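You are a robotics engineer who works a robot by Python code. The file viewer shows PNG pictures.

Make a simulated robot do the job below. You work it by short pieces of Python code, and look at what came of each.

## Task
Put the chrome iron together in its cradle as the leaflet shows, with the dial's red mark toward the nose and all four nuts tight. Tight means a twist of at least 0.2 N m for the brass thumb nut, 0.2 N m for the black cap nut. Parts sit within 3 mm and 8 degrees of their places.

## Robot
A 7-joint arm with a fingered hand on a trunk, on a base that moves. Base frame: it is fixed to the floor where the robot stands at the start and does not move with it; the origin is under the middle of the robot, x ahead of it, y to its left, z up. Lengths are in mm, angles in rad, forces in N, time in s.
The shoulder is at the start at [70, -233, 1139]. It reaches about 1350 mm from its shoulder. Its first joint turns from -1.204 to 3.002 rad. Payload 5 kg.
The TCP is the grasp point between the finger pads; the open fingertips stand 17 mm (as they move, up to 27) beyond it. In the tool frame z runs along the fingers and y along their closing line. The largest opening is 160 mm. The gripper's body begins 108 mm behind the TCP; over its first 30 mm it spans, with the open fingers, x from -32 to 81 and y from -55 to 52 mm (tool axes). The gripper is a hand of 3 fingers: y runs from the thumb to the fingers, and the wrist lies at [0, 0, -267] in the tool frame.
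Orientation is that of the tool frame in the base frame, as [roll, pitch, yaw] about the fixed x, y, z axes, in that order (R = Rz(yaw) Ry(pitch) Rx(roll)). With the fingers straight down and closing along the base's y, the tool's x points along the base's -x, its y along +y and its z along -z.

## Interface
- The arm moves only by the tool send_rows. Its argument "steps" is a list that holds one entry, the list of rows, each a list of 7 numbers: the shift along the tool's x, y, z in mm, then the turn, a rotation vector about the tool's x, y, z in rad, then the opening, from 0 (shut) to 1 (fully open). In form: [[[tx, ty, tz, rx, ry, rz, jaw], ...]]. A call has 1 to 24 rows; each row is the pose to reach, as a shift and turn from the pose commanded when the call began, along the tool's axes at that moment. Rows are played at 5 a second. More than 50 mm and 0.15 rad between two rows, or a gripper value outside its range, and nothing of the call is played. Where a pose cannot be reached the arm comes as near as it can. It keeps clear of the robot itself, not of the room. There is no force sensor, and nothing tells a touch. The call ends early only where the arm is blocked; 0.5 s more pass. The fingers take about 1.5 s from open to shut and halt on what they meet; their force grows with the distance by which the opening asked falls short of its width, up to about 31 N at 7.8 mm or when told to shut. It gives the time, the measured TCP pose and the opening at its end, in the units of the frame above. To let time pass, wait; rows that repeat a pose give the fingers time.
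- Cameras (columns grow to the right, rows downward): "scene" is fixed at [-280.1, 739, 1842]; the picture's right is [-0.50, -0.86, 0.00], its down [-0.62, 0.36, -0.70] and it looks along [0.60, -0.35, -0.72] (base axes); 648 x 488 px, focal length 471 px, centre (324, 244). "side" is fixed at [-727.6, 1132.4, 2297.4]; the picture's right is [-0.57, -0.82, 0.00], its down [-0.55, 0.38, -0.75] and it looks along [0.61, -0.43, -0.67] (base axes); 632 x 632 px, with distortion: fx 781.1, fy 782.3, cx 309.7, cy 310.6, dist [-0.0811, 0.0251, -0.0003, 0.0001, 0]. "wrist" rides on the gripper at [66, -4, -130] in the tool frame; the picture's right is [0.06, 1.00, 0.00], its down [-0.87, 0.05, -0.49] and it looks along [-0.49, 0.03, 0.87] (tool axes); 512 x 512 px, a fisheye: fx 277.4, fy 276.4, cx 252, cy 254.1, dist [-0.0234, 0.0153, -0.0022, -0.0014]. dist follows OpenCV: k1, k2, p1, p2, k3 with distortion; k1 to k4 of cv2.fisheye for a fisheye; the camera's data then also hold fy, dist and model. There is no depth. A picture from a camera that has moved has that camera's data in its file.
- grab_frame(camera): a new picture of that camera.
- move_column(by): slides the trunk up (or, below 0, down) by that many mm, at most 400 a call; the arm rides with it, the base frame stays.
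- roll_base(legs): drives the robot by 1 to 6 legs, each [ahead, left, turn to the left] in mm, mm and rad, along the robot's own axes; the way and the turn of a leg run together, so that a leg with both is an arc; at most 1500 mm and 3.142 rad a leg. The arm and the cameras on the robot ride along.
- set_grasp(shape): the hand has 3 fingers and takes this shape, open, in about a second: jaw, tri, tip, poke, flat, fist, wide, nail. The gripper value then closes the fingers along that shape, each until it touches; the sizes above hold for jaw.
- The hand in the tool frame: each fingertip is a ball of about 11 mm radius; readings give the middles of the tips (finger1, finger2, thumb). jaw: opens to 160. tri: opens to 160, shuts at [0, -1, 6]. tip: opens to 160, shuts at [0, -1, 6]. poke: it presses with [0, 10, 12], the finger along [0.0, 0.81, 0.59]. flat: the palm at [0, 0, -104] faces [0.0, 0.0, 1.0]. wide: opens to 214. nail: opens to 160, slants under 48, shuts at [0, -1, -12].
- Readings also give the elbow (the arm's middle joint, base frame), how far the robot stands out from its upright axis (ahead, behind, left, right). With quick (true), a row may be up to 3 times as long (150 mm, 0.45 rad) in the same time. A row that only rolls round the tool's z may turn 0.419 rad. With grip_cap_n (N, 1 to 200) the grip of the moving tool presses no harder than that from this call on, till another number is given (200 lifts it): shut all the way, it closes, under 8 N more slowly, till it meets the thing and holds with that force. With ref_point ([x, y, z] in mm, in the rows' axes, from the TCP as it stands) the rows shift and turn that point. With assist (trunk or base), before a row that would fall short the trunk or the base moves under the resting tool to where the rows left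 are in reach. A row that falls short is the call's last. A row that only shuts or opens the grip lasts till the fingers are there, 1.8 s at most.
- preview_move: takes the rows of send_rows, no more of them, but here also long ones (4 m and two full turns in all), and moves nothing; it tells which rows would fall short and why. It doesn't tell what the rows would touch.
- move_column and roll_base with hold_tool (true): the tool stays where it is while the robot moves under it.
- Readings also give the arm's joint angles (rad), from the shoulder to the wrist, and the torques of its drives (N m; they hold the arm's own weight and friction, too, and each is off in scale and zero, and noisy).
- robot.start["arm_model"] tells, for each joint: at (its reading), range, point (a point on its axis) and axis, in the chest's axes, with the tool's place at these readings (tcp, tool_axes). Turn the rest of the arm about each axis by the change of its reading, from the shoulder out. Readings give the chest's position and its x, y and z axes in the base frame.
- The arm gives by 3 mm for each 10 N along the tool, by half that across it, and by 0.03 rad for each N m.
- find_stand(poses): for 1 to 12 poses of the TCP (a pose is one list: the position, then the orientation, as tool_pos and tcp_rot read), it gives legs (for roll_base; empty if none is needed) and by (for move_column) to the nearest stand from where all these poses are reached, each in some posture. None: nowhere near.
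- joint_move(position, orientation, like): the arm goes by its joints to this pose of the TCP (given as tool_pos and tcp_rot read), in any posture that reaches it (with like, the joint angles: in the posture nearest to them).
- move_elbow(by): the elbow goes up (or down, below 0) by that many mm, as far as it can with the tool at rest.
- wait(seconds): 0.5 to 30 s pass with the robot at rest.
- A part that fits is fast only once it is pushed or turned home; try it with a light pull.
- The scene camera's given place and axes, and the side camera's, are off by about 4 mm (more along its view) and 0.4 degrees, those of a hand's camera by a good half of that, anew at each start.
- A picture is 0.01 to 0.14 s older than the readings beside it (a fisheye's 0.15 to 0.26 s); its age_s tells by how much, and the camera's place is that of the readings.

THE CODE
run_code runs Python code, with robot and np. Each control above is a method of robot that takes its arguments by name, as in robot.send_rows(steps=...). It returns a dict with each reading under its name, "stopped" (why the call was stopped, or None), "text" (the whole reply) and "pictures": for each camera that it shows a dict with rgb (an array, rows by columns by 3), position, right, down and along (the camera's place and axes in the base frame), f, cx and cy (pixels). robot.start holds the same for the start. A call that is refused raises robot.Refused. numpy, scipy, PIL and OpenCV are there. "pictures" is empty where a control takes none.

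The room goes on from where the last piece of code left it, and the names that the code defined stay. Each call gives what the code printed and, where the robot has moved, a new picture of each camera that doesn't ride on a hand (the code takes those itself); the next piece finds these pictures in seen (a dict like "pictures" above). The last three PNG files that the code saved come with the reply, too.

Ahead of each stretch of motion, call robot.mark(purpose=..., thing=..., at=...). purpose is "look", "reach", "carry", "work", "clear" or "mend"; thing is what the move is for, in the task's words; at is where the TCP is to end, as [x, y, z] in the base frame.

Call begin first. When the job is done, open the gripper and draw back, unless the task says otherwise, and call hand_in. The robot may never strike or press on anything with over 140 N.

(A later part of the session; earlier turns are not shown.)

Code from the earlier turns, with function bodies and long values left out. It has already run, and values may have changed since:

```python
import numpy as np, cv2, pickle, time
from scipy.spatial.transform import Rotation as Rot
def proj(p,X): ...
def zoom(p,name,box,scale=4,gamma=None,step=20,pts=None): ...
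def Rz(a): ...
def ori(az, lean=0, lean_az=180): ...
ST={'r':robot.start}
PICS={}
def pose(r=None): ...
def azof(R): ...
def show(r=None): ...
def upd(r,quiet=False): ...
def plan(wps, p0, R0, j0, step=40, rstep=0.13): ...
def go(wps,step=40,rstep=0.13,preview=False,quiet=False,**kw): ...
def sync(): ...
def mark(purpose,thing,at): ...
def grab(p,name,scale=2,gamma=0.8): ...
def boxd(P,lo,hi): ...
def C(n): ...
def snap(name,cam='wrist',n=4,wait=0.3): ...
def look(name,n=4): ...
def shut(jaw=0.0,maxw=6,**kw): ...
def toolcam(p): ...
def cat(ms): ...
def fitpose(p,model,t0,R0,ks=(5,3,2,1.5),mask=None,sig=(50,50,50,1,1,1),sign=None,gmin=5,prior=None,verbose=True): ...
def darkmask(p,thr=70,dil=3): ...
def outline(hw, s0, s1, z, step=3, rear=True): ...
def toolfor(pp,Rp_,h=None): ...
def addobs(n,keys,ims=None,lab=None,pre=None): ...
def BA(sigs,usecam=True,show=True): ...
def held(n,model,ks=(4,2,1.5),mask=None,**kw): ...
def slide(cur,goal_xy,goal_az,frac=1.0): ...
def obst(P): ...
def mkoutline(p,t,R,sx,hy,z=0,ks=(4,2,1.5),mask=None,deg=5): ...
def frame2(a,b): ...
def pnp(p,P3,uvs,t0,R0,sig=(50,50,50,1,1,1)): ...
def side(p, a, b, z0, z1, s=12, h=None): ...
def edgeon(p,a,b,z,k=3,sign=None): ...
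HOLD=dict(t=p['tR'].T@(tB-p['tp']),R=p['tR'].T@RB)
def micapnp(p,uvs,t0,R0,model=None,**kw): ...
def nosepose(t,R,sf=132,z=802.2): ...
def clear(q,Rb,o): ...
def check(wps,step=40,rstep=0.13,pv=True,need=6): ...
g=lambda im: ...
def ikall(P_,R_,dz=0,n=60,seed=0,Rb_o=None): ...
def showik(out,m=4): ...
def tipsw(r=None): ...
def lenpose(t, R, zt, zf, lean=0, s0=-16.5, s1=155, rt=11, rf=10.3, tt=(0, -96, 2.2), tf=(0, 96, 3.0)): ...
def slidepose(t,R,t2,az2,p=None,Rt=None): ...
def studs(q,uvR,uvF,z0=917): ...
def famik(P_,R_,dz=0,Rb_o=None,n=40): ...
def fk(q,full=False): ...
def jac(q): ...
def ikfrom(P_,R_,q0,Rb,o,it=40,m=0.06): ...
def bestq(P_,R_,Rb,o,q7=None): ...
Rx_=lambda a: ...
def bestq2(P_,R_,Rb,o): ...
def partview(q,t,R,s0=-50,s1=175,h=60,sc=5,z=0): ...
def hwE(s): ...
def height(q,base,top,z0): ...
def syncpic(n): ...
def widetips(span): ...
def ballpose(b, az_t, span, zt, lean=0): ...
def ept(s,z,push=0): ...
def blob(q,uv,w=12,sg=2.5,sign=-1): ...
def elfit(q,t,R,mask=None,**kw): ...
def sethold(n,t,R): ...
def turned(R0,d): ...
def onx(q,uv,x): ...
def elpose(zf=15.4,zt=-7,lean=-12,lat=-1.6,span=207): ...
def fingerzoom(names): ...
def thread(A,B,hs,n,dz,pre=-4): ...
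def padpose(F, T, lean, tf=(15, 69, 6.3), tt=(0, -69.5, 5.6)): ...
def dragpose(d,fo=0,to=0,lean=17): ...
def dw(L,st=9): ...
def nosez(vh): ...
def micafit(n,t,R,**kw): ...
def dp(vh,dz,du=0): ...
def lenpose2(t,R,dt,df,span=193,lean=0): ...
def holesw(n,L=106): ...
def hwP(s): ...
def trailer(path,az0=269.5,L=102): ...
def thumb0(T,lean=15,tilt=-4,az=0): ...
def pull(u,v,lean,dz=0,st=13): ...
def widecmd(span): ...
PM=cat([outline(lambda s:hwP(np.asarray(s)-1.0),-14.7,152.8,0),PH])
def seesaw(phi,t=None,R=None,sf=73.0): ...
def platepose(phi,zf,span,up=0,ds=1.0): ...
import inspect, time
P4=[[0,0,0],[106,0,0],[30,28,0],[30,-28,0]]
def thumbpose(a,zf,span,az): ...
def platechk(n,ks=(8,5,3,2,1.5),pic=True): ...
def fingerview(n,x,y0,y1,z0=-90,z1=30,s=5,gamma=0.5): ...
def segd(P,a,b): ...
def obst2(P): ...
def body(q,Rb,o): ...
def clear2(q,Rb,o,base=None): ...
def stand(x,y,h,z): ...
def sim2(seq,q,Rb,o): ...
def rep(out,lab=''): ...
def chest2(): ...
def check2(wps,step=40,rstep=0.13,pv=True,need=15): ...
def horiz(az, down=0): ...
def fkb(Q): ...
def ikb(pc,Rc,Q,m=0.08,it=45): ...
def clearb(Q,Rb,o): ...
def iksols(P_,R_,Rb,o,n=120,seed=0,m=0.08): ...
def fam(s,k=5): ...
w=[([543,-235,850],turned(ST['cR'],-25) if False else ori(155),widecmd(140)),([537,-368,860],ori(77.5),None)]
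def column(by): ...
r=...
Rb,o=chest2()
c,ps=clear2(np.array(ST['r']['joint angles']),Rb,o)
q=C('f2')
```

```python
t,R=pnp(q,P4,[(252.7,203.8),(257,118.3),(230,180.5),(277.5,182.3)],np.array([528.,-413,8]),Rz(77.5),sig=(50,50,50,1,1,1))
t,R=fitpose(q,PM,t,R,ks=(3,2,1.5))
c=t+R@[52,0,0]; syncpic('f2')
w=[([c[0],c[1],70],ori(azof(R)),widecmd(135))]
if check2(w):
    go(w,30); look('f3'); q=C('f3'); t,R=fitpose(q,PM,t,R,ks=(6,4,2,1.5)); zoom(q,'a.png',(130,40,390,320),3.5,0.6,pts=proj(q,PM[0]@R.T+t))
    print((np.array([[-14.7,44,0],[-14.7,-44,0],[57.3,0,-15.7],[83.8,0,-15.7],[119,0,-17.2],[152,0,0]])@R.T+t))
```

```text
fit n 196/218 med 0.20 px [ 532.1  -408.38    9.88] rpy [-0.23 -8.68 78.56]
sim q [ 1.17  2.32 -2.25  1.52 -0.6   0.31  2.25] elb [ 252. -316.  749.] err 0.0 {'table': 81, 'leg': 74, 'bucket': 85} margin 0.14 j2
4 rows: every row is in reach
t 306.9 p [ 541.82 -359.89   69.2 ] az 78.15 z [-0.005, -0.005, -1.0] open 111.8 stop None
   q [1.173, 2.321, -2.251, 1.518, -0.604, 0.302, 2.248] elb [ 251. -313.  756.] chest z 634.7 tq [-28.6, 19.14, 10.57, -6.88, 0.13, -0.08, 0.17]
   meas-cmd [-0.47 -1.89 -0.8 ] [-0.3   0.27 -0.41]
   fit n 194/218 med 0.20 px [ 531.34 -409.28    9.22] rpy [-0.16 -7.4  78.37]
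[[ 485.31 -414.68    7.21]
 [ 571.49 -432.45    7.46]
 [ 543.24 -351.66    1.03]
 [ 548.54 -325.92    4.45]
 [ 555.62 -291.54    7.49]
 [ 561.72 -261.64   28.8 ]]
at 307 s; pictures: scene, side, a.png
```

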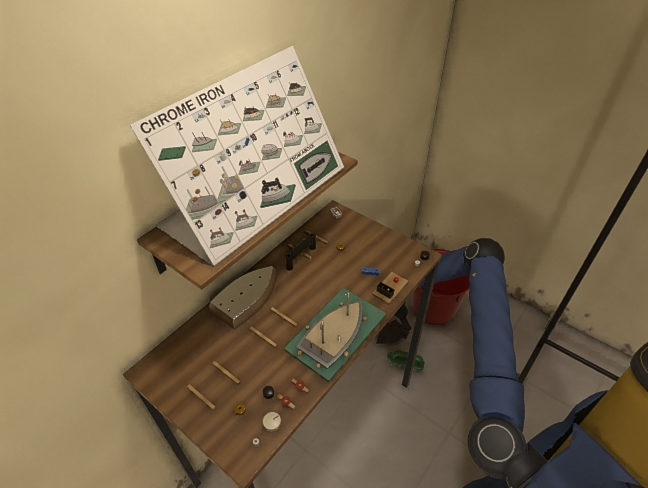

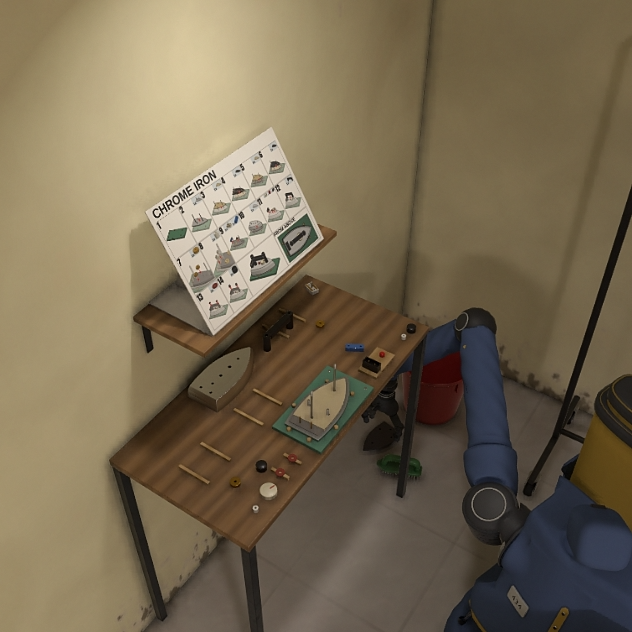

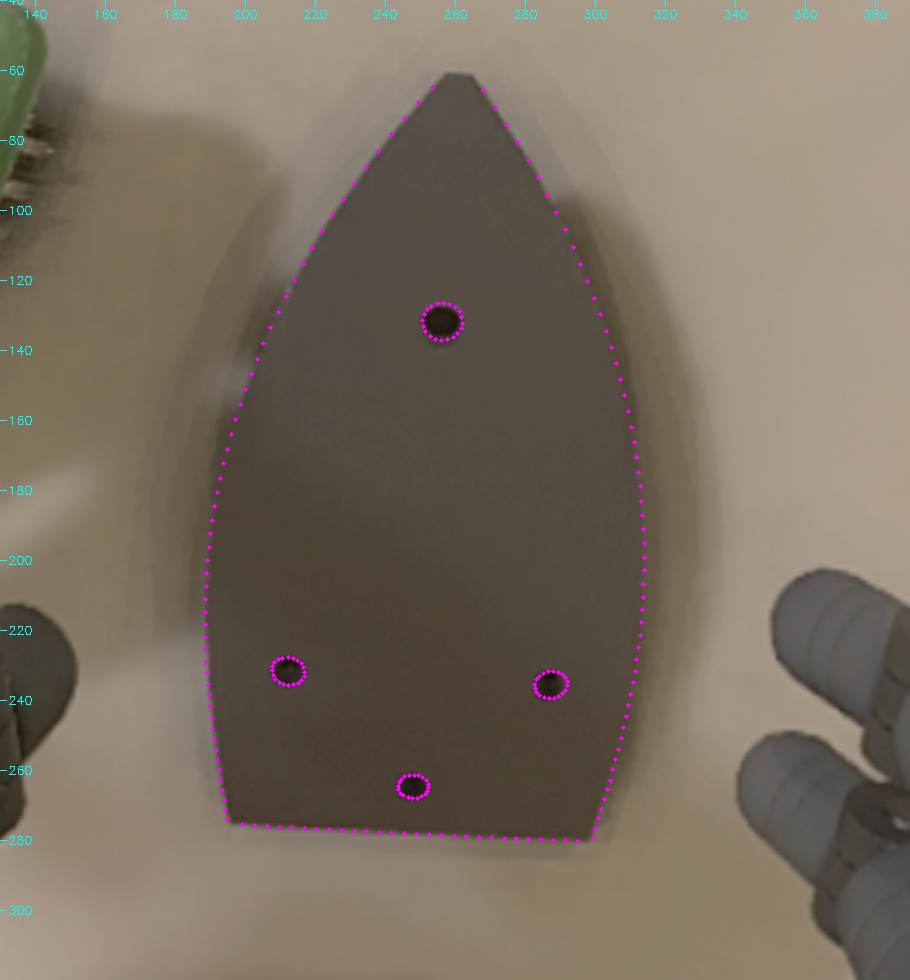

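```python
tF,RF=t.copy(),R.copy(); c=t+R@[57.5,0,-3]; syncpic('f3'); azF=azof(R)
Rg=ori(azF); y=Rg[:,1]
pg=np.r_[c[:2],18.6]+y*0.3
w=[(pg+[0,0,14],Rg,widecmd(124),20),(pg+[0,0,4],None,None,6),(pg,None,None,2.5)]
go(w); look('f4'); q=C('f4'); t,R=fitpose(q,PM,t,R,ks=(6,4,2,1.5)); zoom(q,'a.png',(90,20,430,360),3,0.6,pts=proj(q,PM[0]@R.T+t))
print((tipsw()-t)@R,tipsw(),ST['r']['fingertips'])
```

```text
t 309.4 p [ 545.25 -351.89   18.3 ] az 78.78 z [0.002, 0.005, -1.0] open 102.3 stop None
   q [1.267, 2.281, -2.344, 1.47, -0.572, 0.279, 2.238] elb [ 260. -314.  715.] chest z 634.7 tq [-28.67, 16.48, 10.22, -6.77, -0.13, -0.06, 0.15]
   meas-cmd [ 2.04  1.23 -0.3 ] [ 0.27 -0.09  0.41]
   fit n 186/218 med 0.28 px [ 533.02 -408.93    7.84] rpy [-0.16 -7.79 78.54]
[[ 73.05 -61.45  -6.16]
 [ 44.5  -62.39  -0.89]
 [ 58.02  62.07  -1.89]] [[ 607.81 -349.41   11.81]
 [ 602.95 -378.02   13.17]
 [ 483.67 -339.99   13.66]] [[14.7, 60.7, 7.0], [-14.3, 61.5, 5.5], [-0.2, -62.9, 5.0]]
at 310 s; pictures: scene, side, a.png
```

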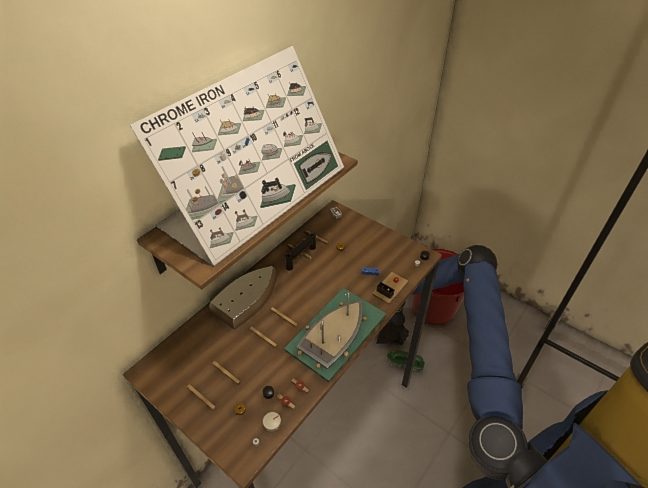

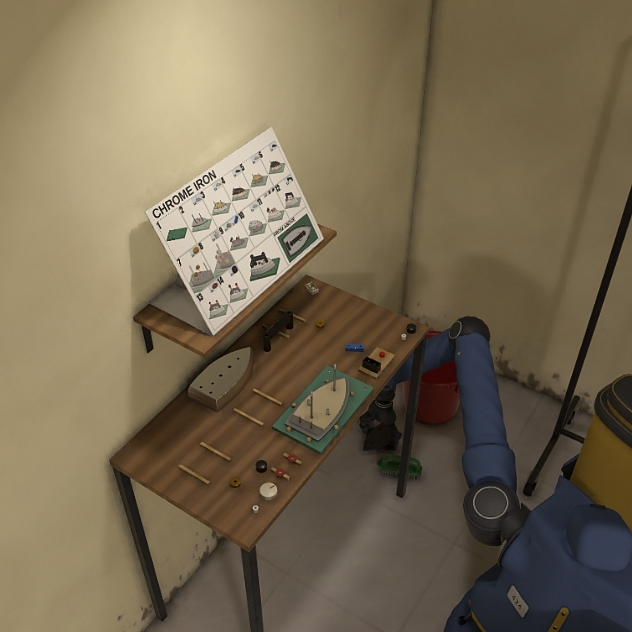

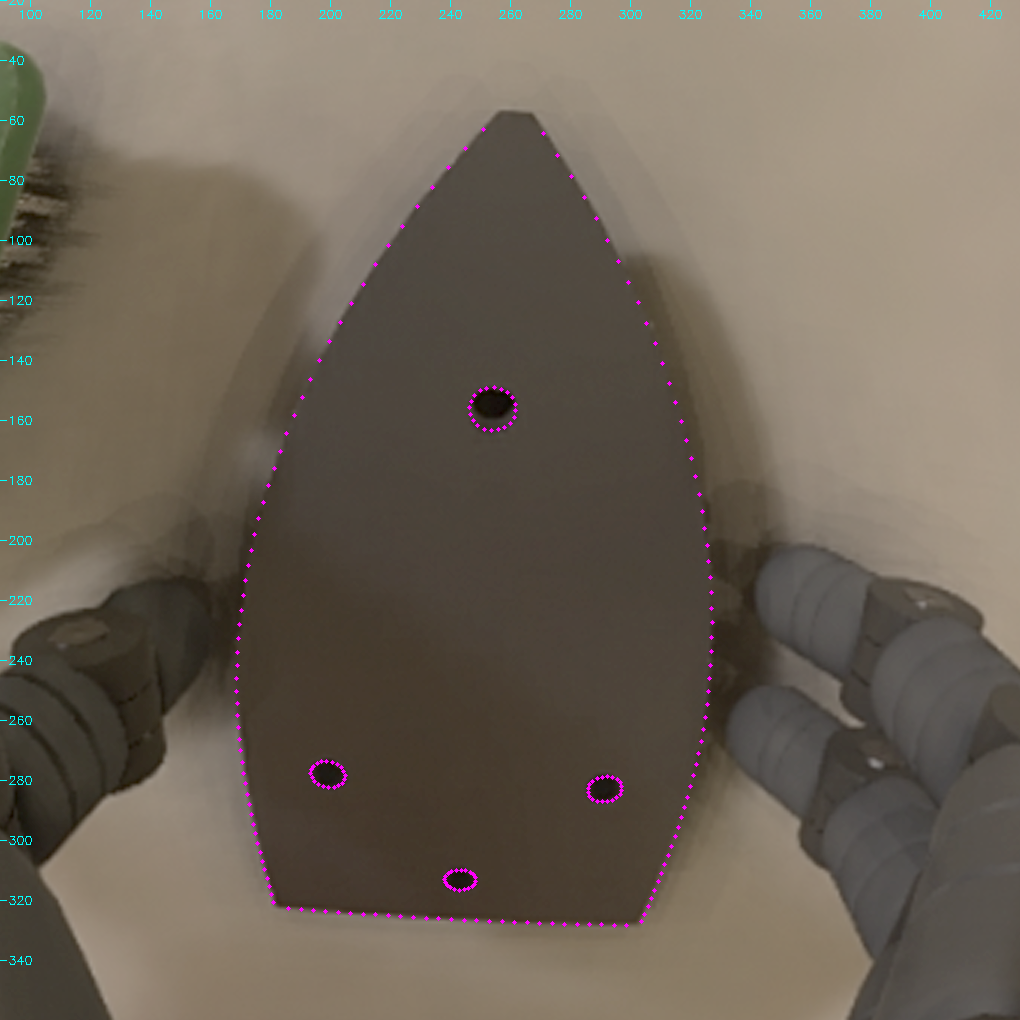

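```python
go([(ST['cp']+[0,0,-0.8],None,widecmd(118))],quiet=True,grip_cap_n=16)
shut(widecmd(85),maxw=3,grip_cap_n=16)
look('f5'); q=C('f5'); t,R=fitpose(q,PM,t,R,ks=(6,4,2,1.5)); print((tipsw()-t)@R); sethold('f5',t,R)
p0=ST['cp'].copy()
go([(p0+[0,0,4],None,None,1.0),(p0+[0,0,12],None,None,2)])
def platechk(n,ks=(10,6,3,2,1.5),pic=True,box=(90,20,430,360)):
    qq=toolcam(PICS[n])
    t1,R1=fitpose(qq,PM,HOLD['t'],HOLD['R'],ks=ks); HOLD.update(t=t1,R=R1)
    print('  tips in plate',((np.array(PICS[n]['tips'])-t1)@R1).round(1).tolist(), PICS[n]['tips'],'clock',ST['r']['clock'])
    print('  world',PICS[n]['tp']+PICS[n]['tR']@t1,Rot.from_matrix(PICS[n]['tR']@R1).as_euler('xyz',degrees=True))
    if pic: zoom(qq,'a.png',box,3,0.6,pts=proj(qq,PM[0]@R1.T+t1))
look('f6'); platechk('f6'); show()
```

```text
shut [81.3, 81.3] [[14.7, 49.3, 5.8], [-14.0, 52.6, 6.4], [-0.4, -53.9, 5.9]] tq [-28.8, 17.15, 9.73, -7.95, 0.07, -0.44, 0.13]
   fit n 178/218 med 0.25 px [ 532.97 -408.98    7.91] rpy [ 0.37 -7.41 78.31]
[[ 73.52 -49.67  -4.51]
 [ 44.99 -53.19  -1.52]
 [ 57.67  53.41  -3.35]]
hold [-58.44  -0.94  10.09] [-179.6     7.12    0.47]
t 315.2 p [ 545.27 -353.51   30.1 ] az 78.72 z [0.002, 0.005, -1.0] open 81.4 stop None
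   q [1.244, 2.292, -2.32, 1.484, -0.579, 0.284, 2.238] elb [ 260. -315.  724.] chest z 634.6 tq [-29.61, 17.76, 10.8, -7.88, -0.02, 0.08, 0.21]
   meas-cmd [ 2.06 -0.39  0.3 ] [ 0.27 -0.09  0.35]
   fit n 198/218 med 0.28 px [-58.2   -0.95  10.93] rpy [-179.56    7.88    0.63]
  tips in plate [[73.5, -49.5, -4.6], [45.0, -53.1, -1.2], [58.2, 52.6, -1.6]] [[14.7, 49.3, 5.8], [-14.0, 52.6, 6.4], [0.2, -52.9, 4.1]] clock 315.7
  world [ 533.17 -410.1    18.57] [ 0.41 -8.16 78.1 ]
t 315.7 p [ 545.47 -353.26   29.8 ] az 78.72 z [0.002, 0.005, -1.0] open 81.4 stop None
   q [1.244, 2.292, -2.32, 1.484, -0.579, 0.284, 2.238] elb [ 260. -315.  724.] chest z 635.5 tq [-30.19, 17.62, 11.89, -8.03, 0.07, -0.05, 0.14]
at 316 s; pictures: scene, side, a.png
```

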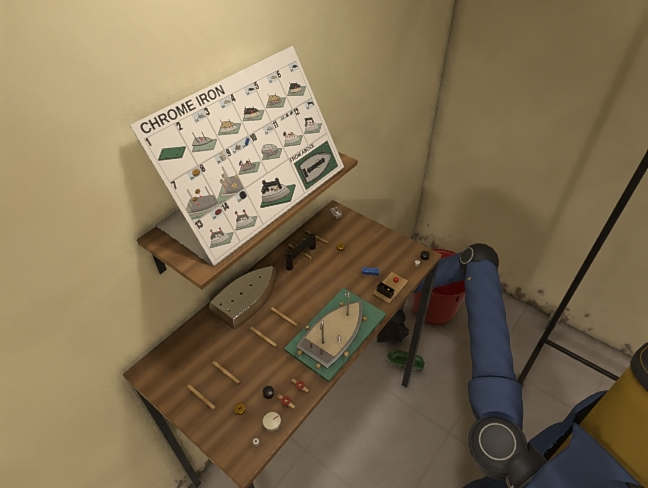

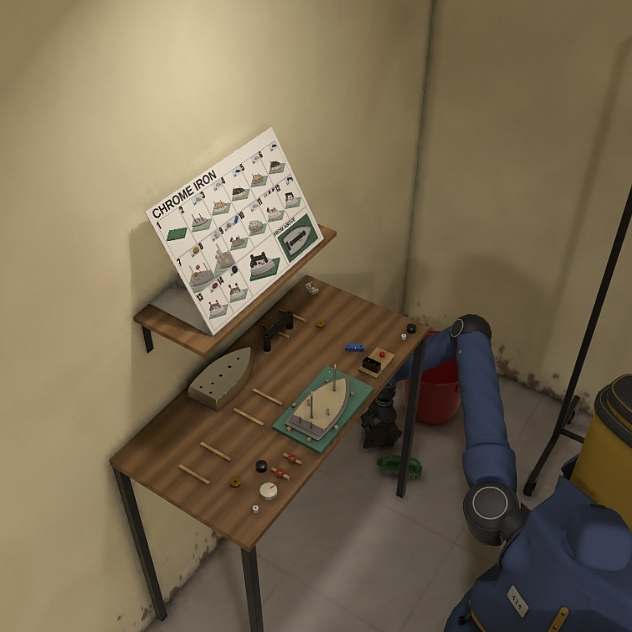

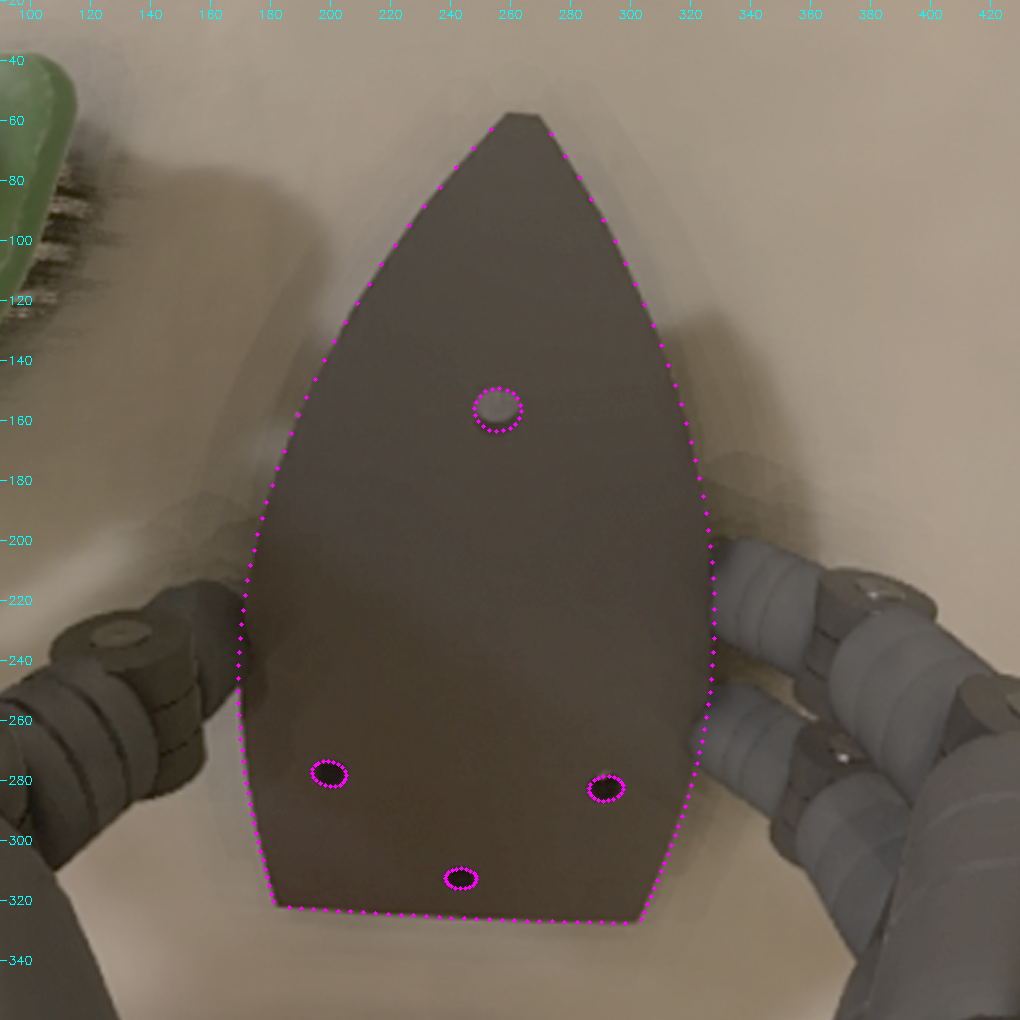

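```python
upd(robot.wait(seconds=4),True); snap('f7',wait=0,n=6); platechk('f7',ks=(4,2,1.5),pic=False)
def drift(n1,n2,model=None):
    model=model or PM
    o=[]
    for n in(n1,n2):
        t1,R1=fitpose(toolcam(PICS[n]),model,HOLD['t'],HOLD['R'],ks=(3,2,1.5,1.5),verbose=False); o.append(np.array([[58,45,0],[73,-42,0],[45,-45,0]])@R1.T+t1)
    print('drift thumb/front/rear in tool',(o[1]-o[0]).round(2).tolist())
drift('f5','f6'); drift('f6','f7'); show()
```

```text
fit n 197/218 med 0.28 px [-58.21  -0.95  10.93] rpy [-179.56    7.86    0.62]
  tips in plate [[73.5, -49.5, -4.6], [45.0, -53.1, -1.2], [58.2, 52.6, -1.6]] [[14.7, 49.3, 5.8], [-14.0, 52.6, 6.4], [0.2, -52.9, 4.1]] clock 319.7
  world [ 533.27 -410.03   18.48] [ 0.41 -8.15 78.16]
drift thumb/front/rear in tool [[0.27, 0.16, 0.02], [0.02, 0.19, -0.12], [0.06, 0.12, 0.25]]
drift thumb/front/rear in tool [[-0.01, -0.0, 0.01], [-0.0, -0.0, 0.01], [-0.0, -0.0, 0.01]]
t 319.7 p [ 545.5  -353.17   29.7 ] az 78.78 z [0.002, 0.005, -1.0] open 81.4 stop None
   q [1.244, 2.292, -2.32, 1.484, -0.579, 0.284, 2.238] elb [ 260. -315.  724.] chest z 635.5 tq [-30.31, 18.39, 12.22, -8.13, 0.07, 0.0, 0.15]
at 320 s; pictures: scene, side
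```

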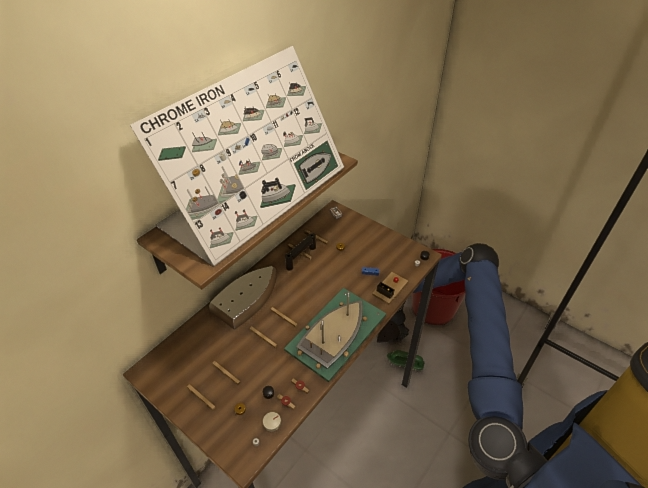

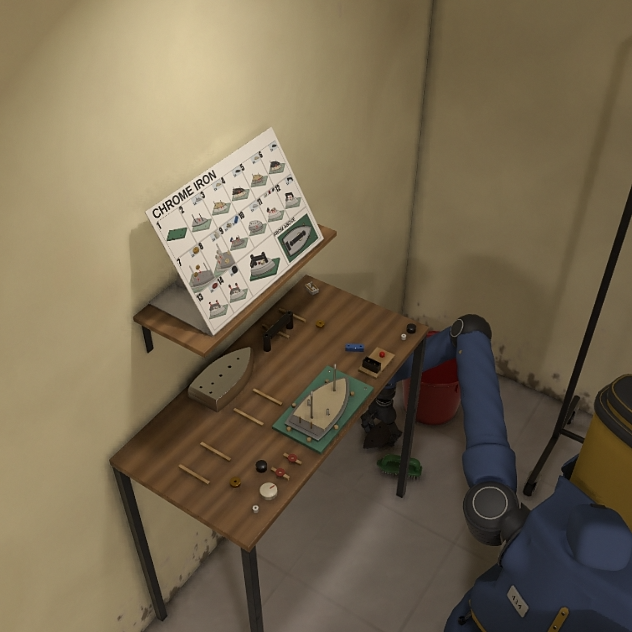

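```python
Rb,o=chest2(); print(o)
t0=time.time()
for tz in(1100,1350):
  for az in(240,270,300):
    for dn in(0,15,30,45):
        s=[x for x in iksols(np.array([540,-110,872.]),horiz(az,dn),Rb,np.array([o[0],o[1],tz]),n=250) if x[1][1]>1.3 and x[1][2]<0.3 and x[0]>15]
        if s: x=s[0]; print(tz,az,dn,len(s),int(x[0]),'%.2f'%x[3],x[1],x[2][3].round())
print(time.time()-t0)
for tz in(900,1100,1300):
  for az in(90,105,120,135):
    for dn in(0,7):
        s=[x for x in iksols(np.array([540,-110,872.]),horiz(az,dn),Rb,np.array([o[0],o[1],tz]),n=250) if x[1][1]>1.3 and x[1][2]<0.3 and x[0]>15]
        if s: x=s[0]; print(tz,az,dn,len(s),int(x[0]),'%.2f'%x[3],x[1],x[2][3].round())
```

```text
[-267.91  172.94  630.26]
1100 270 0 21 28 0.08 [-1.07  2.45 -0.7   2.03 -1.22  0.29  0.05] [ 456.  376. 1275.]
1100 270 15 15 18 0.20 [-0.68  2.37 -0.8   2.08 -1.26  0.18 -0.04] [ 446.  252. 1383.]
1100 300 15 19 84 0.15 [-0.66  2.35 -0.83  2.37 -1.31 -0.44  0.11] [ 449.  240. 1381.]
1100 300 30 15 91 0.14 [-0.03  2.32 -1.07  2.37 -1.32 -0.45 -0.29] [ 384.   26. 1457.]
1100 300 45 23 68 0.17 [ 0.45  2.39 -1.22  2.33 -1.29 -0.33 -0.66] [ 296. -138. 1452.]
1350 300 30 33 52 0.25 [-0.9   2.   -0.57  2.13 -1.19 -0.57  0.02] [ 521.  149. 1460.]
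1350 300 45 42 49 0.34 [-0.68  2.14 -0.93  2.17 -0.65 -0.52 -0.3 ] [ 495.  161. 1550.]
3.4416651725769043
1100 90 7 14 84 0.11 [ 1.31  2.46 -2.33  1.48  1.35  1.26 -2.64] [ 176. -362. 1178.]
1100 105 0 28 66 0.18 [ 1.35  2.38 -2.    1.37 -0.95  1.83  1.64] [ 222. -344. 1165.]
1100 105 7 29 80 0.22 [ 1.24  2.34 -1.97  1.37 -1.14  1.79  1.42] [ 244. -325. 1203.]
1100 120 7 34 48 0.14 [ 1.29  2.36 -2.04  1.38 -0.03  1.87  2.43] [ 235. -333. 1186.]
1300 90 0 10 71 0.12 [ 1.84  2.44 -2.2   1.16 -1.34  1.55  1.3 ] [ 192. -344. 1165.]
1300 90 7 9 84 0.08 [ 1.65  2.49 -2.45  1.37  0.6   1.4   2.92] [ 157. -371. 1236.]
1300 105 0 24 66 0.17 [ 1.7   2.35 -2.4   1.2  -0.28  1.75  2.13] [ 231. -337. 1223.]
1300 105 7 30 80 0.21 [ 1.58  2.29 -2.35  1.23 -0.61  1.67  1.78] [ 257. -327. 1266.]
at 320 s; pictures: none, as the robot has not moved
```

```python
_ob=obst2
def obst2(P,_ob=_ob):
    o=_ob(P)
    o['studs']=np.minimum(segd(P,[427,282,810],[427,282,920]),segd(P,[428.5,176,810],[428.5,176,920]))-3
    o['parts']=np.minimum.reduce([boxd(P,[660,10,799],[695,145,850]),boxd(P,[640,165,799],[745,390,837]),boxd(P,[372,-40,799],[429,62,836]),boxd(P,[372,110,799],[483,330,845])])
    n=np.array([-255,0,165.])/np.hypot(255,165); d=np.array([165,0,255.])/np.hypot(255,165); Q=np.c_[(P-[562,0,1141])@d,P[:,1],(P-[562,0,1141])@n]
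    o['leaflet']=boxd(Q,[0,0,-40],[310,445,3])
    return o
def best(P_,R_,h,tzs,bxy=(-268,173)):
    b=None
    for tz in tzs:
        s=[x for x in iksols(P_,R_,Rz(h),np.array([bxy[0],bxy[1],tz],float),n=110) if x[1][1]>1.2 and x[1][2]<0.4]
        if s:
            x=s[0]; sc=min(x[0],50)+100*min(x[3],.3)*(x[0]>10)
            if b is None or sc>b[0]: b=(sc,tz,x)
    return 'none' if b is None else 'tz%d c%d m%.2f %s %s'%(b[1],b[2][0],b[2][3],b[2][1],b[2][2][3].round())
t0=time.time()
for P,az in(((520,-70),90),((530,-90),95),((560,-100),100),((450,-100),125)):
    for h in(55,69.5,85):
        print(P,az,h,'A',best(np.array(P+(872.,)),horiz(az,8),h,(1050,1300)))
        print('                  B',best(np.array(P+(872.,)),horiz(az+180,12),h,(950,1100,1250)))
print(time.time()-t0)
```

```text
(520, -70) 90 55 A tz1300 c76 m0.26 [ 1.75  2.31 -2.29  1.59 -0.25  1.21  2.31] [ 114. -437. 1213.]
                  B none
(520, -70) 90 69.5 A tz1050 c76 m0.09 [ 1.12  2.47 -2.28  1.65  1.31  1.15 -2.75] [ 178. -341. 1216.]
                  B tz1100 c23 m0.16 [-0.78  2.4  -0.69  2.11 -1.29  0.25  0.03] [ 443.  298. 1369.]
(520, -70) 90 85 A none
                  B tz1100 c27 m0.30 [-0.69  2.26 -1.12  2.12 -1.04  0.21  0.04] [ 435.  403. 1350.]
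(530, -90) 95 55 A tz1300 c78 m0.30 [ 1.93  2.27 -2.21  1.41 -1.01  1.26  1.74] [ 148. -415. 1164.]
                  B none
(530, -90) 95 69.5 A tz1300 c78 m0.11 [ 1.82  2.46 -2.13  1.25 -1.35  1.36  1.37] [ 185. -350. 1179.]
                  B tz1100 c18 m0.17 [-0.76  2.39 -0.72  2.14 -1.27  0.13  0.04] [ 445.  289. 1370.]
(530, -90) 95 85 A tz1300 c78 m0.08 [ 1.6   2.48 -2.48  1.07 -1.36  1.84  0.99] [ 288. -240. 1261.]
                  B tz1100 c25 m0.29 [-0.5   2.2  -1.19  2.14 -1.17  0.04  0.01] [ 449.  335. 1364.]
(560, -100) 100 55 A tz1050 c80 m0.33 [ 1.61  2.24 -1.69  1.51 -1.14  1.4   1.92] [ 155. -430. 1035.]
                  B none
(560, -100) 100 69.5 A tz1300 c80 m0.26 [ 1.67  2.31 -2.3   1.19 -0.95  1.6   1.56] [ 253. -327. 1243.]
                  B tz1100 c31 m0.19 [-0.75  2.37 -0.75  2.13 -1.27  0.03 -0.  ] [ 449.  276. 1369.]
(560, -100) 100 85 A tz1300 c80 m0.09 [ 1.59  2.48 -2.46  1.03 -0.92  1.82  1.44] [ 291. -238. 1263.]
                  B tz1100 c32 m0.32 [-0.7   2.24 -1.18  2.13 -0.98 -0.01  0.01] [ 442.  397. 1342.]
(450, -100) 125 55 A tz1300 c76 m0.33 [ 1.17  1.88 -2.21  1.43 -0.43  1.68  1.7 ] [ 322. -330. 1339.]
                  B none
(450, -100) 125 69.5 A tz1050 c76 m0.14 [ 0.95  2.4  -1.97  1.6  -0.37  1.87  1.88] [ 234. -291. 1269.]
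                  B none
(450, -100) 125 85 A none
                  B none
5.073390007019043
at 320 s; pictures: none, as the robot has not moved
```

```python
AZA=100.; PP=np.array([558,-85,799.])
def upright(phi,up=0,P=None,az=None):
    # plate in the flat-side frame, raised by phi about its rear edge (90: upright)
    P=PP if P is None else P; az=AZA if az is None else az
    Q=Rz(az)@Rot.from_euler('y',-phi,degrees=True).as_matrix(); return P+[0,0,up]-Q@[-14.7,0,-3.1],Q
sync(); Rb,o=chest2(); q0=np.array(ST['r']['joint angles']); p0,R0=pose()
p1=np.array([540,-362,215.])
out=sim2(plan([(p1,None,None)],p0,R0,0,20,.1),q0,Rb,o); rep(out,'up')
out=sim2([(p1+[0,0,d],R0,0,d) for d in np.linspace(0,660,12)],out[-1][0],Rb,o); rep(out,'col')
o3=o+[0,0,660]
w=[toolfor(*upright(20,60,P=PP+[-5,-170,0],az=88))+(None,),toolfor(*upright(45,35,P=PP+[0,-40,0],az=97))+(None,),toolfor(*upright(70,14))+(None,),toolfor(*upright(90,6))+(None,),toolfor(*upright(90,0))+(None,)]
for x in w: print(x[0],x[1][:,2])
out=sim2(plan(w,p1+[0,0,660],R0,0,20,.08),out[-1][0],Rb,o3); rep(out,'A'); qA=out[-1][0]
pA,RA=w[-1][:2]; dA=np.array([np.cos(np.radians(AZA)),np.sin(np.radians(AZA)),0])
RB=horiz(AZA+180,14); pB=PP+[0,0,72]+dA*4
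for dz in(0,-100,-200):
  w2=[(pA-dA*45,None,None),(pA-dA*70+[-20,0,110],horiz(AZA,50),None),(np.array([470,-130,1030.]),ori(130),None),(np.array([450,-60,1030.]),ori(200),None),(np.array([480,-20,1010.]),ori(270),None),(pB+dA*70+[-10,0,70],horiz(AZA+180,45),None),(pB+dA*50+[0,0,15],RB,None),(pB,None,None)]
  seq=plan(w2,pA,RA,0,20,.08); seq=[s_+(dz*min(1,max(0,(i-15)/15)),) for i,s_ in enumerate(seq)]
  out=sim2(seq,qA,Rb,o3); rep(out,'B %d'%dz)
```

```text
up q [ 0.96  2.45 -2.01  1.63 -0.69  0.42  2.24] elb [ 206. -305.  852.] err 0.0 {'table': 76, 'leg': 70, 'bucket': 89} margin 0.11 j2
col q [ 0.96  2.45 -2.01  1.63 -0.69  0.42  2.24] elb [ 206. -305. 1512.] err 0.0 {'table': 70, 'leg': 70} margin 0.11 j2
[ 555.64 -187.68  889.87] [ 0.01  0.21 -0.98]
[552.44 -77.31 890.45] [-0.07  0.6  -0.8 ]
[554.87 -65.59 884.45] [-0.15  0.87 -0.47]
[559.32 -90.82 878.86] [-0.16  0.98 -0.14]
[559.32 -90.82 872.86] [-0.16  0.98 -0.14]
A q [ 1.63  2.39 -2.26  1.31 -0.46  1.53  2.04] elb [ 212. -350. 1239.] err 0.0 {'table': 59, 'shelf': 89} margin 0.10 j2
B 0 q [-1.13  2.14 -0.34  1.93 -1.37 -0.02  0.12] elb [ 516.  247. 1383.] err 67.6 {'table': 63, 'shelf': 1, 'studs': 28, 'parts': 43, 'leaflet': 3} margin 0.02 j2
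B -100 q [-0.96  2.34 -0.61  2.06 -1.19  0.05  0.09] elb [ 474.  314. 1381.] err 173.2 {'table': 63, 'shelf': 9, 'studs': 23, 'parts': 43, 'leaflet': 14} margin 0.02 j1
B -200 q [-0.66  2.38 -0.74  2.14 -1.33  0.04 -0.03] elb [ 441.  253. 1381.] err 252.9 {'table': 63, 'shelf': 8, 'studs': 23, 'parts': 43, 'leaflet': 16} margin 0.02 j1
at 320 s; pictures: none, as the robot has not moved
```

```python
def trace(out,seq,k=4):
    for i in list(range(0,len(out),k))+[len(out)-1]:
        x=out[i]; print(i,seq[i][0].round(),x[0],x[2][3].round(),'%.0f'%x[3],{k:int(v) for k,v in x[1].items() if v<60})
for dz in(-150,):
  w2=[(pA-dA*45,None,None),(pA-dA*80+[0,0,60],horiz(AZA,45),None),(np.array([540,-190,960.]),ori(130),None),(np.array([520,-170,1000.]),ori(200),None),(np.array([505,-80,1010.]),ori(270),None),(pB+dA*55+[-10,0,75],horiz(AZA+180,45),None),(pB+dA*45+[0,0,15],RB,None),(pB,None,None)]
  seq=plan(w2,pA,RA,0,20,.08); seq=[s_+(dz*min(1,max(0,(i-62)/10)),) for i,s_ in enumerate(seq)]
  out=sim2(seq,qA,Rb,o3); rep(out,'B %d'%dz); trace(out,seq)
```

```text
B -150 q [-0.94  2.47 -0.73  2.12 -1.06  0.09  0.07] elb [ 439.  361. 1370.] err 46.5 {'table': 63, 'shelf': -9, 'studs': 20, 'parts': 45, 'leaflet': 10} margin 0.02 j2
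0 [ 562. -106.  873.] [ 1.63  2.38 -2.27  1.27 -0.45  1.57  2.03] [ 216. -348. 1241.] 0 {}
4 [ 568. -143.  886.] [ 1.5   2.36 -2.23  1.27 -0.44  1.53  2.02] [ 224. -347. 1292.] 0 {}
8 [ 571. -158.  913.] [ 1.26  2.38 -2.1   1.41 -0.46  1.3   2.03] [ 221. -339. 1387.] 0 {}
12 [ 570. -171.  935.] [ 1.04  2.41 -1.98  1.54 -0.47  1.09  2.01] [ 224. -312. 1474.] 0 {}
16 [ 559. -178.  944.] [ 0.83  2.42 -1.89  1.67 -0.46  0.88  1.89] [ 236. -268. 1549.] 0 {}
20 [ 548. -185.  953.] [ 0.65  2.45 -1.81  1.82 -0.47  0.63  1.78] [ 241. -222. 1608.] 0 {}
24 [ 539. -189.  962.] [ 0.54  2.48 -1.75  1.94 -0.47  0.42  1.65] [ 242. -185. 1646.] 0 {}
28 [ 534. -184.  972.] [ 0.48  2.49 -1.75  1.96 -0.41  0.43  1.37] [ 244. -166. 1662.] 0 {}
32 [ 529. -179.  982.] [ 0.43  2.51 -1.74  1.98 -0.36  0.44  1.09] [ 245. -147. 1677.] 0 {}
36 [ 524. -174.  992.] [ 0.37  2.52 -1.74  2.   -0.31  0.45  0.81] [ 246. -126. 1692.] 0 {}
40 [ 519. -164. 1001.] [ 0.32  2.53 -1.73  2.02 -0.25  0.46  0.54] [ 248. -105. 1704.] 0 {}
44 [ 515. -142. 1003.] [ 0.26  2.54 -1.71  2.06 -0.21  0.44  0.28] [ 255.  -82. 1714.] 0 {}
48 [ 512. -119. 1006.] [ 0.21  2.54 -1.68  2.09 -0.17  0.43  0.02] [ 260.  -58. 1722.] 0 {'shelf': 56}
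52 [ 508.  -97. 1008.] [ 0.03  2.54 -1.67  2.12  0.02  0.42 -0.2 ] [ 288.   14. 1732.] 0 {'shelf': 33}
56 [ 508.  -75. 1004.] [-0.25  2.54 -1.62  2.16  0.23  0.35 -0.33] [ 332.  133. 1720.] 0 {'shelf': 3, 'leaflet': 37}
60 [520. -56. 981.] [-1.12  2.55 -1.52  2.16  0.76  0.1  -0.1 ] [ 433.  406. 1486.] 47 {'shelf': 7, 'leaflet': 21}
64 [532. -37. 958.] [-0.47  2.54 -1.08  2.22 -0.48  0.1  -0.16] [ 368.  236. 1649.] 0 {'shelf': 11, 'leaflet': 13}
68 [541. -30. 929.] [-0.61  2.54 -0.87  2.21 -0.81  0.11 -0.06] [ 384.  293. 1554.] 0 {'shelf': 20, 'leaflet': 29}
72 [548. -35. 895.] [-0.83  2.54 -0.72  2.17 -1.05  0.15  0.04] [ 408.  364. 1424.] 0 {'shelf': 53, 'studs': 51, 'leaflet': 56}
76 [557. -81. 871.] [-0.94  2.47 -0.73  2.12 -1.06  0.09  0.07] [ 439.  361. 1370.] 0 {'shelf': 40, 'studs': 24, 'parts': 49, 'leaflet': 42}
76 [557. -81. 871.] [-0.94  2.47 -0.73  2.12 -1.06  0.09  0.07] [ 439.  361. 1370.] 0 {'shelf': 40, 'studs': 24, 'parts': 49, 'leaflet': 42}
at 320 s; pictures: none, as the robot has not moved
```

```python
def sim3(steps,q,p,R,h,oo,verbose=False):
    # steps: ('go',wps) | ('turn',deg) | ('col',mm) with the tool held
    allo=[]; alls=[]; oo=oo.copy()
    for k,a in steps:
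        if k=='go':
            seq=plan(a,p,R,0,20,.08); out=sim2(seq,q,Rz(h),oo); p,R=seq[-1][:2]
        elif k=='col':
            seq=[(p,R,0,d) for d in np.linspace(0,a,6)]; out=sim2(seq,q,Rz(h),oo); oo=oo+[0,0,a]
        else:
            out=[]; seq=[]
            for d in np.linspace(0,a,6)[1:]:
                x=sim2([(p,R)],q,Rz(h+d),oo); q=x[-1][0]; out+=x; seq.append((p,R))
            h+=a
        q=out[-1][0]; allo+=out; alls+=seq
    return allo,alls,h,oo
for turn,dz in((15,-170),(20,-170),(15,-80),(25,-120)):
    RB=horiz(AZA+180,14)
    steps=[('go',[(pA-dA*45,None,None),(pA-dA*80+[0,0,60],horiz(AZA,45),None),(np.array([520,-190,950.]),ori(150),None)]),('turn',turn),('col',dz),
       ('go',[(np.array([450,-130,990.]),ori(230),None),(np.array([460,-40,985.]),horiz(280,75),None),(np.array([495,-25,940.]),horiz(280,45),None),(np.array([535,-35,900.]),horiz(280,25),None),(pB+dA*43+[0,0,10],RB,None),(pB,None,None)])]
    out,seq,h,oo=sim3(steps,qA,pA,RA,69.5,o3); rep(out,'%d %d'%(turn,dz))
    if (turn,dz)==(20,-170): trace(out,seq,5)
```

```text
15 -170 q [-0.95  2.33 -1.09  2.14 -0.76  0.05  0.08] elb [ 423.  477. 1320.] err 43.3 {'table': 63, 'shelf': 43, 'studs': 21, 'parts': 41, 'leaflet': 49} margin 0.02 j2
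20 -170 q [-1.13  2.29 -1.17  2.13 -0.53  0.06  0.12] elb [ 406.  552. 1260.] err 0.0 {'table': 63, 'shelf': 45, 'studs': 21, 'parts': 41, 'leaflet': 54} margin 0.02 j1
0 [ 562. -106.  873.] [ 1.64  2.38 -2.28  1.27 -0.45  1.57  2.03] [ 217. -348. 1242.] 0 {}
5 [ 569. -147.  893.] [ 1.45  2.37 -2.21  1.3  -0.44  1.47  2.02] [ 224. -346. 1317.] 0 {}
10 [ 573. -166.  926.] [ 1.16  2.4  -2.04  1.47 -0.47  1.19  2.04] [ 220. -329. 1433.] 0 {}
15 [ 559. -175.  937.] [ 0.9   2.39 -1.96  1.61 -0.43  1.    1.86] [ 242. -280. 1523.] 0 {}
20 [ 541. -182.  943.] [ 0.68  2.41 -1.87  1.76 -0.4   0.77  1.64] [ 254. -225. 1594.] 0 {}
25 [ 524. -189.  949.] [ 0.52  2.46 -1.81  1.94 -0.38  0.46  1.44] [ 252. -178. 1646.] 0 {}
30 [ 520. -190.  950.] [ 0.56  2.54 -2.26  1.89 -0.12  0.46  1.41] [ 282.  -63. 1660.] 0 {}
35 [ 520. -190.  950.] [ 0.32  2.54 -2.42  1.86  0.23  0.62  1.54] [ 294.   62. 1608.] 0 {}
40 [ 508. -180.  957.] [ 0.14  2.53 -2.48  1.88  0.47  0.69  1.4 ] [ 297.  139. 1563.] 0 {}
45 [ 489. -163.  968.] [ 0.06  2.52 -2.5   1.93  0.57  0.67  1.04] [ 302.  174. 1565.] 0 {}
50 [ 469. -147.  979.] [-0.01  2.51 -2.52  1.98  0.65  0.66  0.67] [ 307.  208. 1565.] 0 {}
55 [ 450. -130.  990.] [-0.09  2.5  -2.53  2.03  0.73  0.64  0.28] [ 311.  240. 1563.] 0 {}
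60 [454. -92. 988.] [-0.29  2.47 -2.42  2.11  0.73  0.56 -0.03] [ 327.  325. 1540.] 0 {'shelf': 58}
65 [458. -55. 986.] [-0.47  2.48 -2.29  2.19  0.71  0.46 -0.35] [ 325.  405. 1517.] 0 {'shelf': 45, 'leaflet': 56}
70 [475. -34. 966.] [-0.74  2.5  -2.04  2.28  0.56  0.26 -0.39] [ 323.  509. 1455.] 0 {'shelf': 47}
75 [503. -27. 932.] [-1.06  2.52 -1.66  2.3   0.27  0.09 -0.14] [ 322.  609. 1341.] 0 {'shelf': 47, 'leaflet': 54}
80 [540. -36. 894.] [-1.13  2.44 -1.28  2.21 -0.29  0.09  0.08] [ 353.  604. 1290.] 0 {'studs': 54}
85 [557. -81. 871.] [-1.13  2.29 -1.17  2.13 -0.53  0.06  0.12] [ 406.  552. 1260.] 0 {'shelf': 58, 'studs': 26, 'parts': 50}
85 [557. -81. 871.] [-1.13  2.29 -1.17  2.13 -0.53  0.06  0.12] [ 406.  552. 1260.] 0 {'shelf': 58, 'studs': 26, 'parts': 50}
15 -80 q [-1.13  2.22 -0.89  2.06 -0.8   0.05  0.17] elb [ 455.  469. 1330.] err 0.0 {'table': 63, 'shelf': 32, 'studs': 22, 'parts': 41, 'leaflet': 37} margin 0.02 j2
25 -120 q [-1.11  2.12 -1.14  2.07 -0.59  0.04  0.15] elb [ 430.  537. 1279.] err 19.4 {'table': 63, 'shelf': 44, 'studs': 23, 'parts': 41, 'leaflet': 50} margin 0.02 j2
at 320 s; pictures: none, as the robot has not moved
```

```python
mark('mend','pressure plate',[559,-91,873])
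w=[(ST['cp']+[0,0,5],None,None,5),(ST['cp']+[0,0,17],None,None,12),([541,-362,195],None,None,22),([541,-362,212],None,None,10)]
if check2(w):
    go(w,grip_cap_n=21); look('f8'); platechk('f8',ks=(4,2,1.5),pic=False); drift('f7','f8')
    Rb,o=chest2(); qn=np.array(ST['r']['joint angles']); print(min(min(clear2(qn,Rb,o+[0,0,d])[0].values()) for d in range(0,690,30)))
```

```text
sim q [ 0.96  2.45 -2.02  1.62 -0.69  0.41  2.24] elb [ 207. -305.  850.] err 0.0 {'table': 75, 'leg': 70, 'bucket': 89} margin 0.12 j2
11 rows: every row is in reach
t 322.4 p [ 541.23 -362.24  212.4 ] az 78.72 z [0.002, 0.005, -1.0] open 81.3 stop None
   q [0.962, 2.45, -2.018, 1.625, -0.682, 0.414, 2.239] elb [ 205. -299.  857.] chest z 635.1 tq [-30.57, 29.46, 12.83, -10.94, 0.06, -0.12, 0.1]
   meas-cmd [ 0.23 -0.24  0.4 ] [-0.    0.   -0.06]
   fit n 207/218 med 0.27 px [-58.4   -0.89  11.55] rpy [-179.5     8.16    0.65]
  tips in plate [[73.7, -49.4, -4.3], [45.3, -53.0, -0.8], [58.5, 52.7, -1.3]] [[14.7, 49.3, 5.8], [-14.0, 52.6, 6.4], [0.2, -52.9, 4.1]] clock 322.9
  world [ 529.06 -419.32  200.45] [ 0.47 -8.45 78.08]
drift thumb/front/rear in tool [[-0.23, 0.09, 0.28], [-0.26, 0.09, 0.29], [-0.24, 0.08, 0.44]]
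71.93222738633978
at 323 s; pictures: scene, side
```

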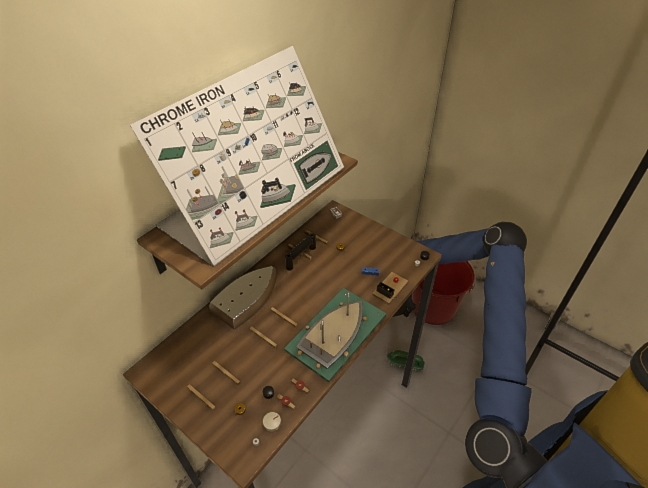

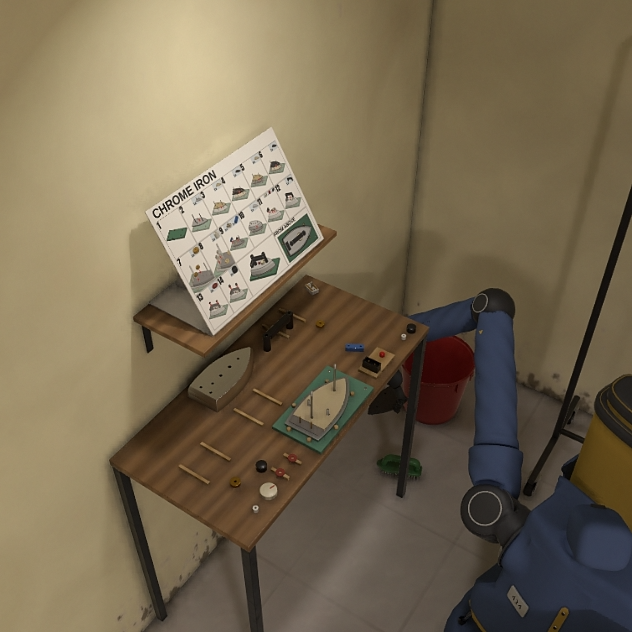

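```python
r=column(380)
if not r['stopped']: r=column(280)
look('f9'); platechk('f9',ks=(4,2,1.5),pic=True); drift('f8','f9')
```

```text
t 328.1 p [ 542.42 -360.55  592.3 ] az 78.78 z [0.002, 0.005, -1.0] open 81.3 stop None
   q [0.958, 2.45, -2.023, 1.632, -0.674, 0.41, 2.246] elb [ 206. -298. 1241.] chest z 1016.6 tq [-31.88, 30.73, 12.56, -9.71, 0.02, 0.02, 0.16]
t 331.9 p [ 541.79 -362.46  871.9 ] az 78.78 z [-0.001, 0.005, -1.0] open 81.3 stop None
   q [0.955, 2.452, -2.021, 1.637, -0.672, 0.41, 2.248] elb [ 203. -300. 1518.] chest z 1296.0 tq [-30.54, 30.49, 12.6, -9.41, 0.04, 0.05, 0.15]
   fit n 206/218 med 0.30 px [-58.49  -0.9   11.9 ] rpy [-179.47    8.34    0.68]
  tips in plate [[73.9, -49.4, -4.2], [45.4, -53.0, -0.6], [58.6, 52.7, -1.2]] [[14.7, 49.3, 5.8], [-14.0, 52.6, 6.4], [0.2, -52.9, 4.1]] clock 332.4
  world [ 529.81 -419.48  859.8 ] [ 0.5  -8.63 78.11]
drift thumb/front/rear in tool [[-0.09, 0.02, 0.14], [-0.14, 0.02, 0.15], [-0.12, 0.01, 0.24]]
at 332 s; pictures: scene, side, a.png
```

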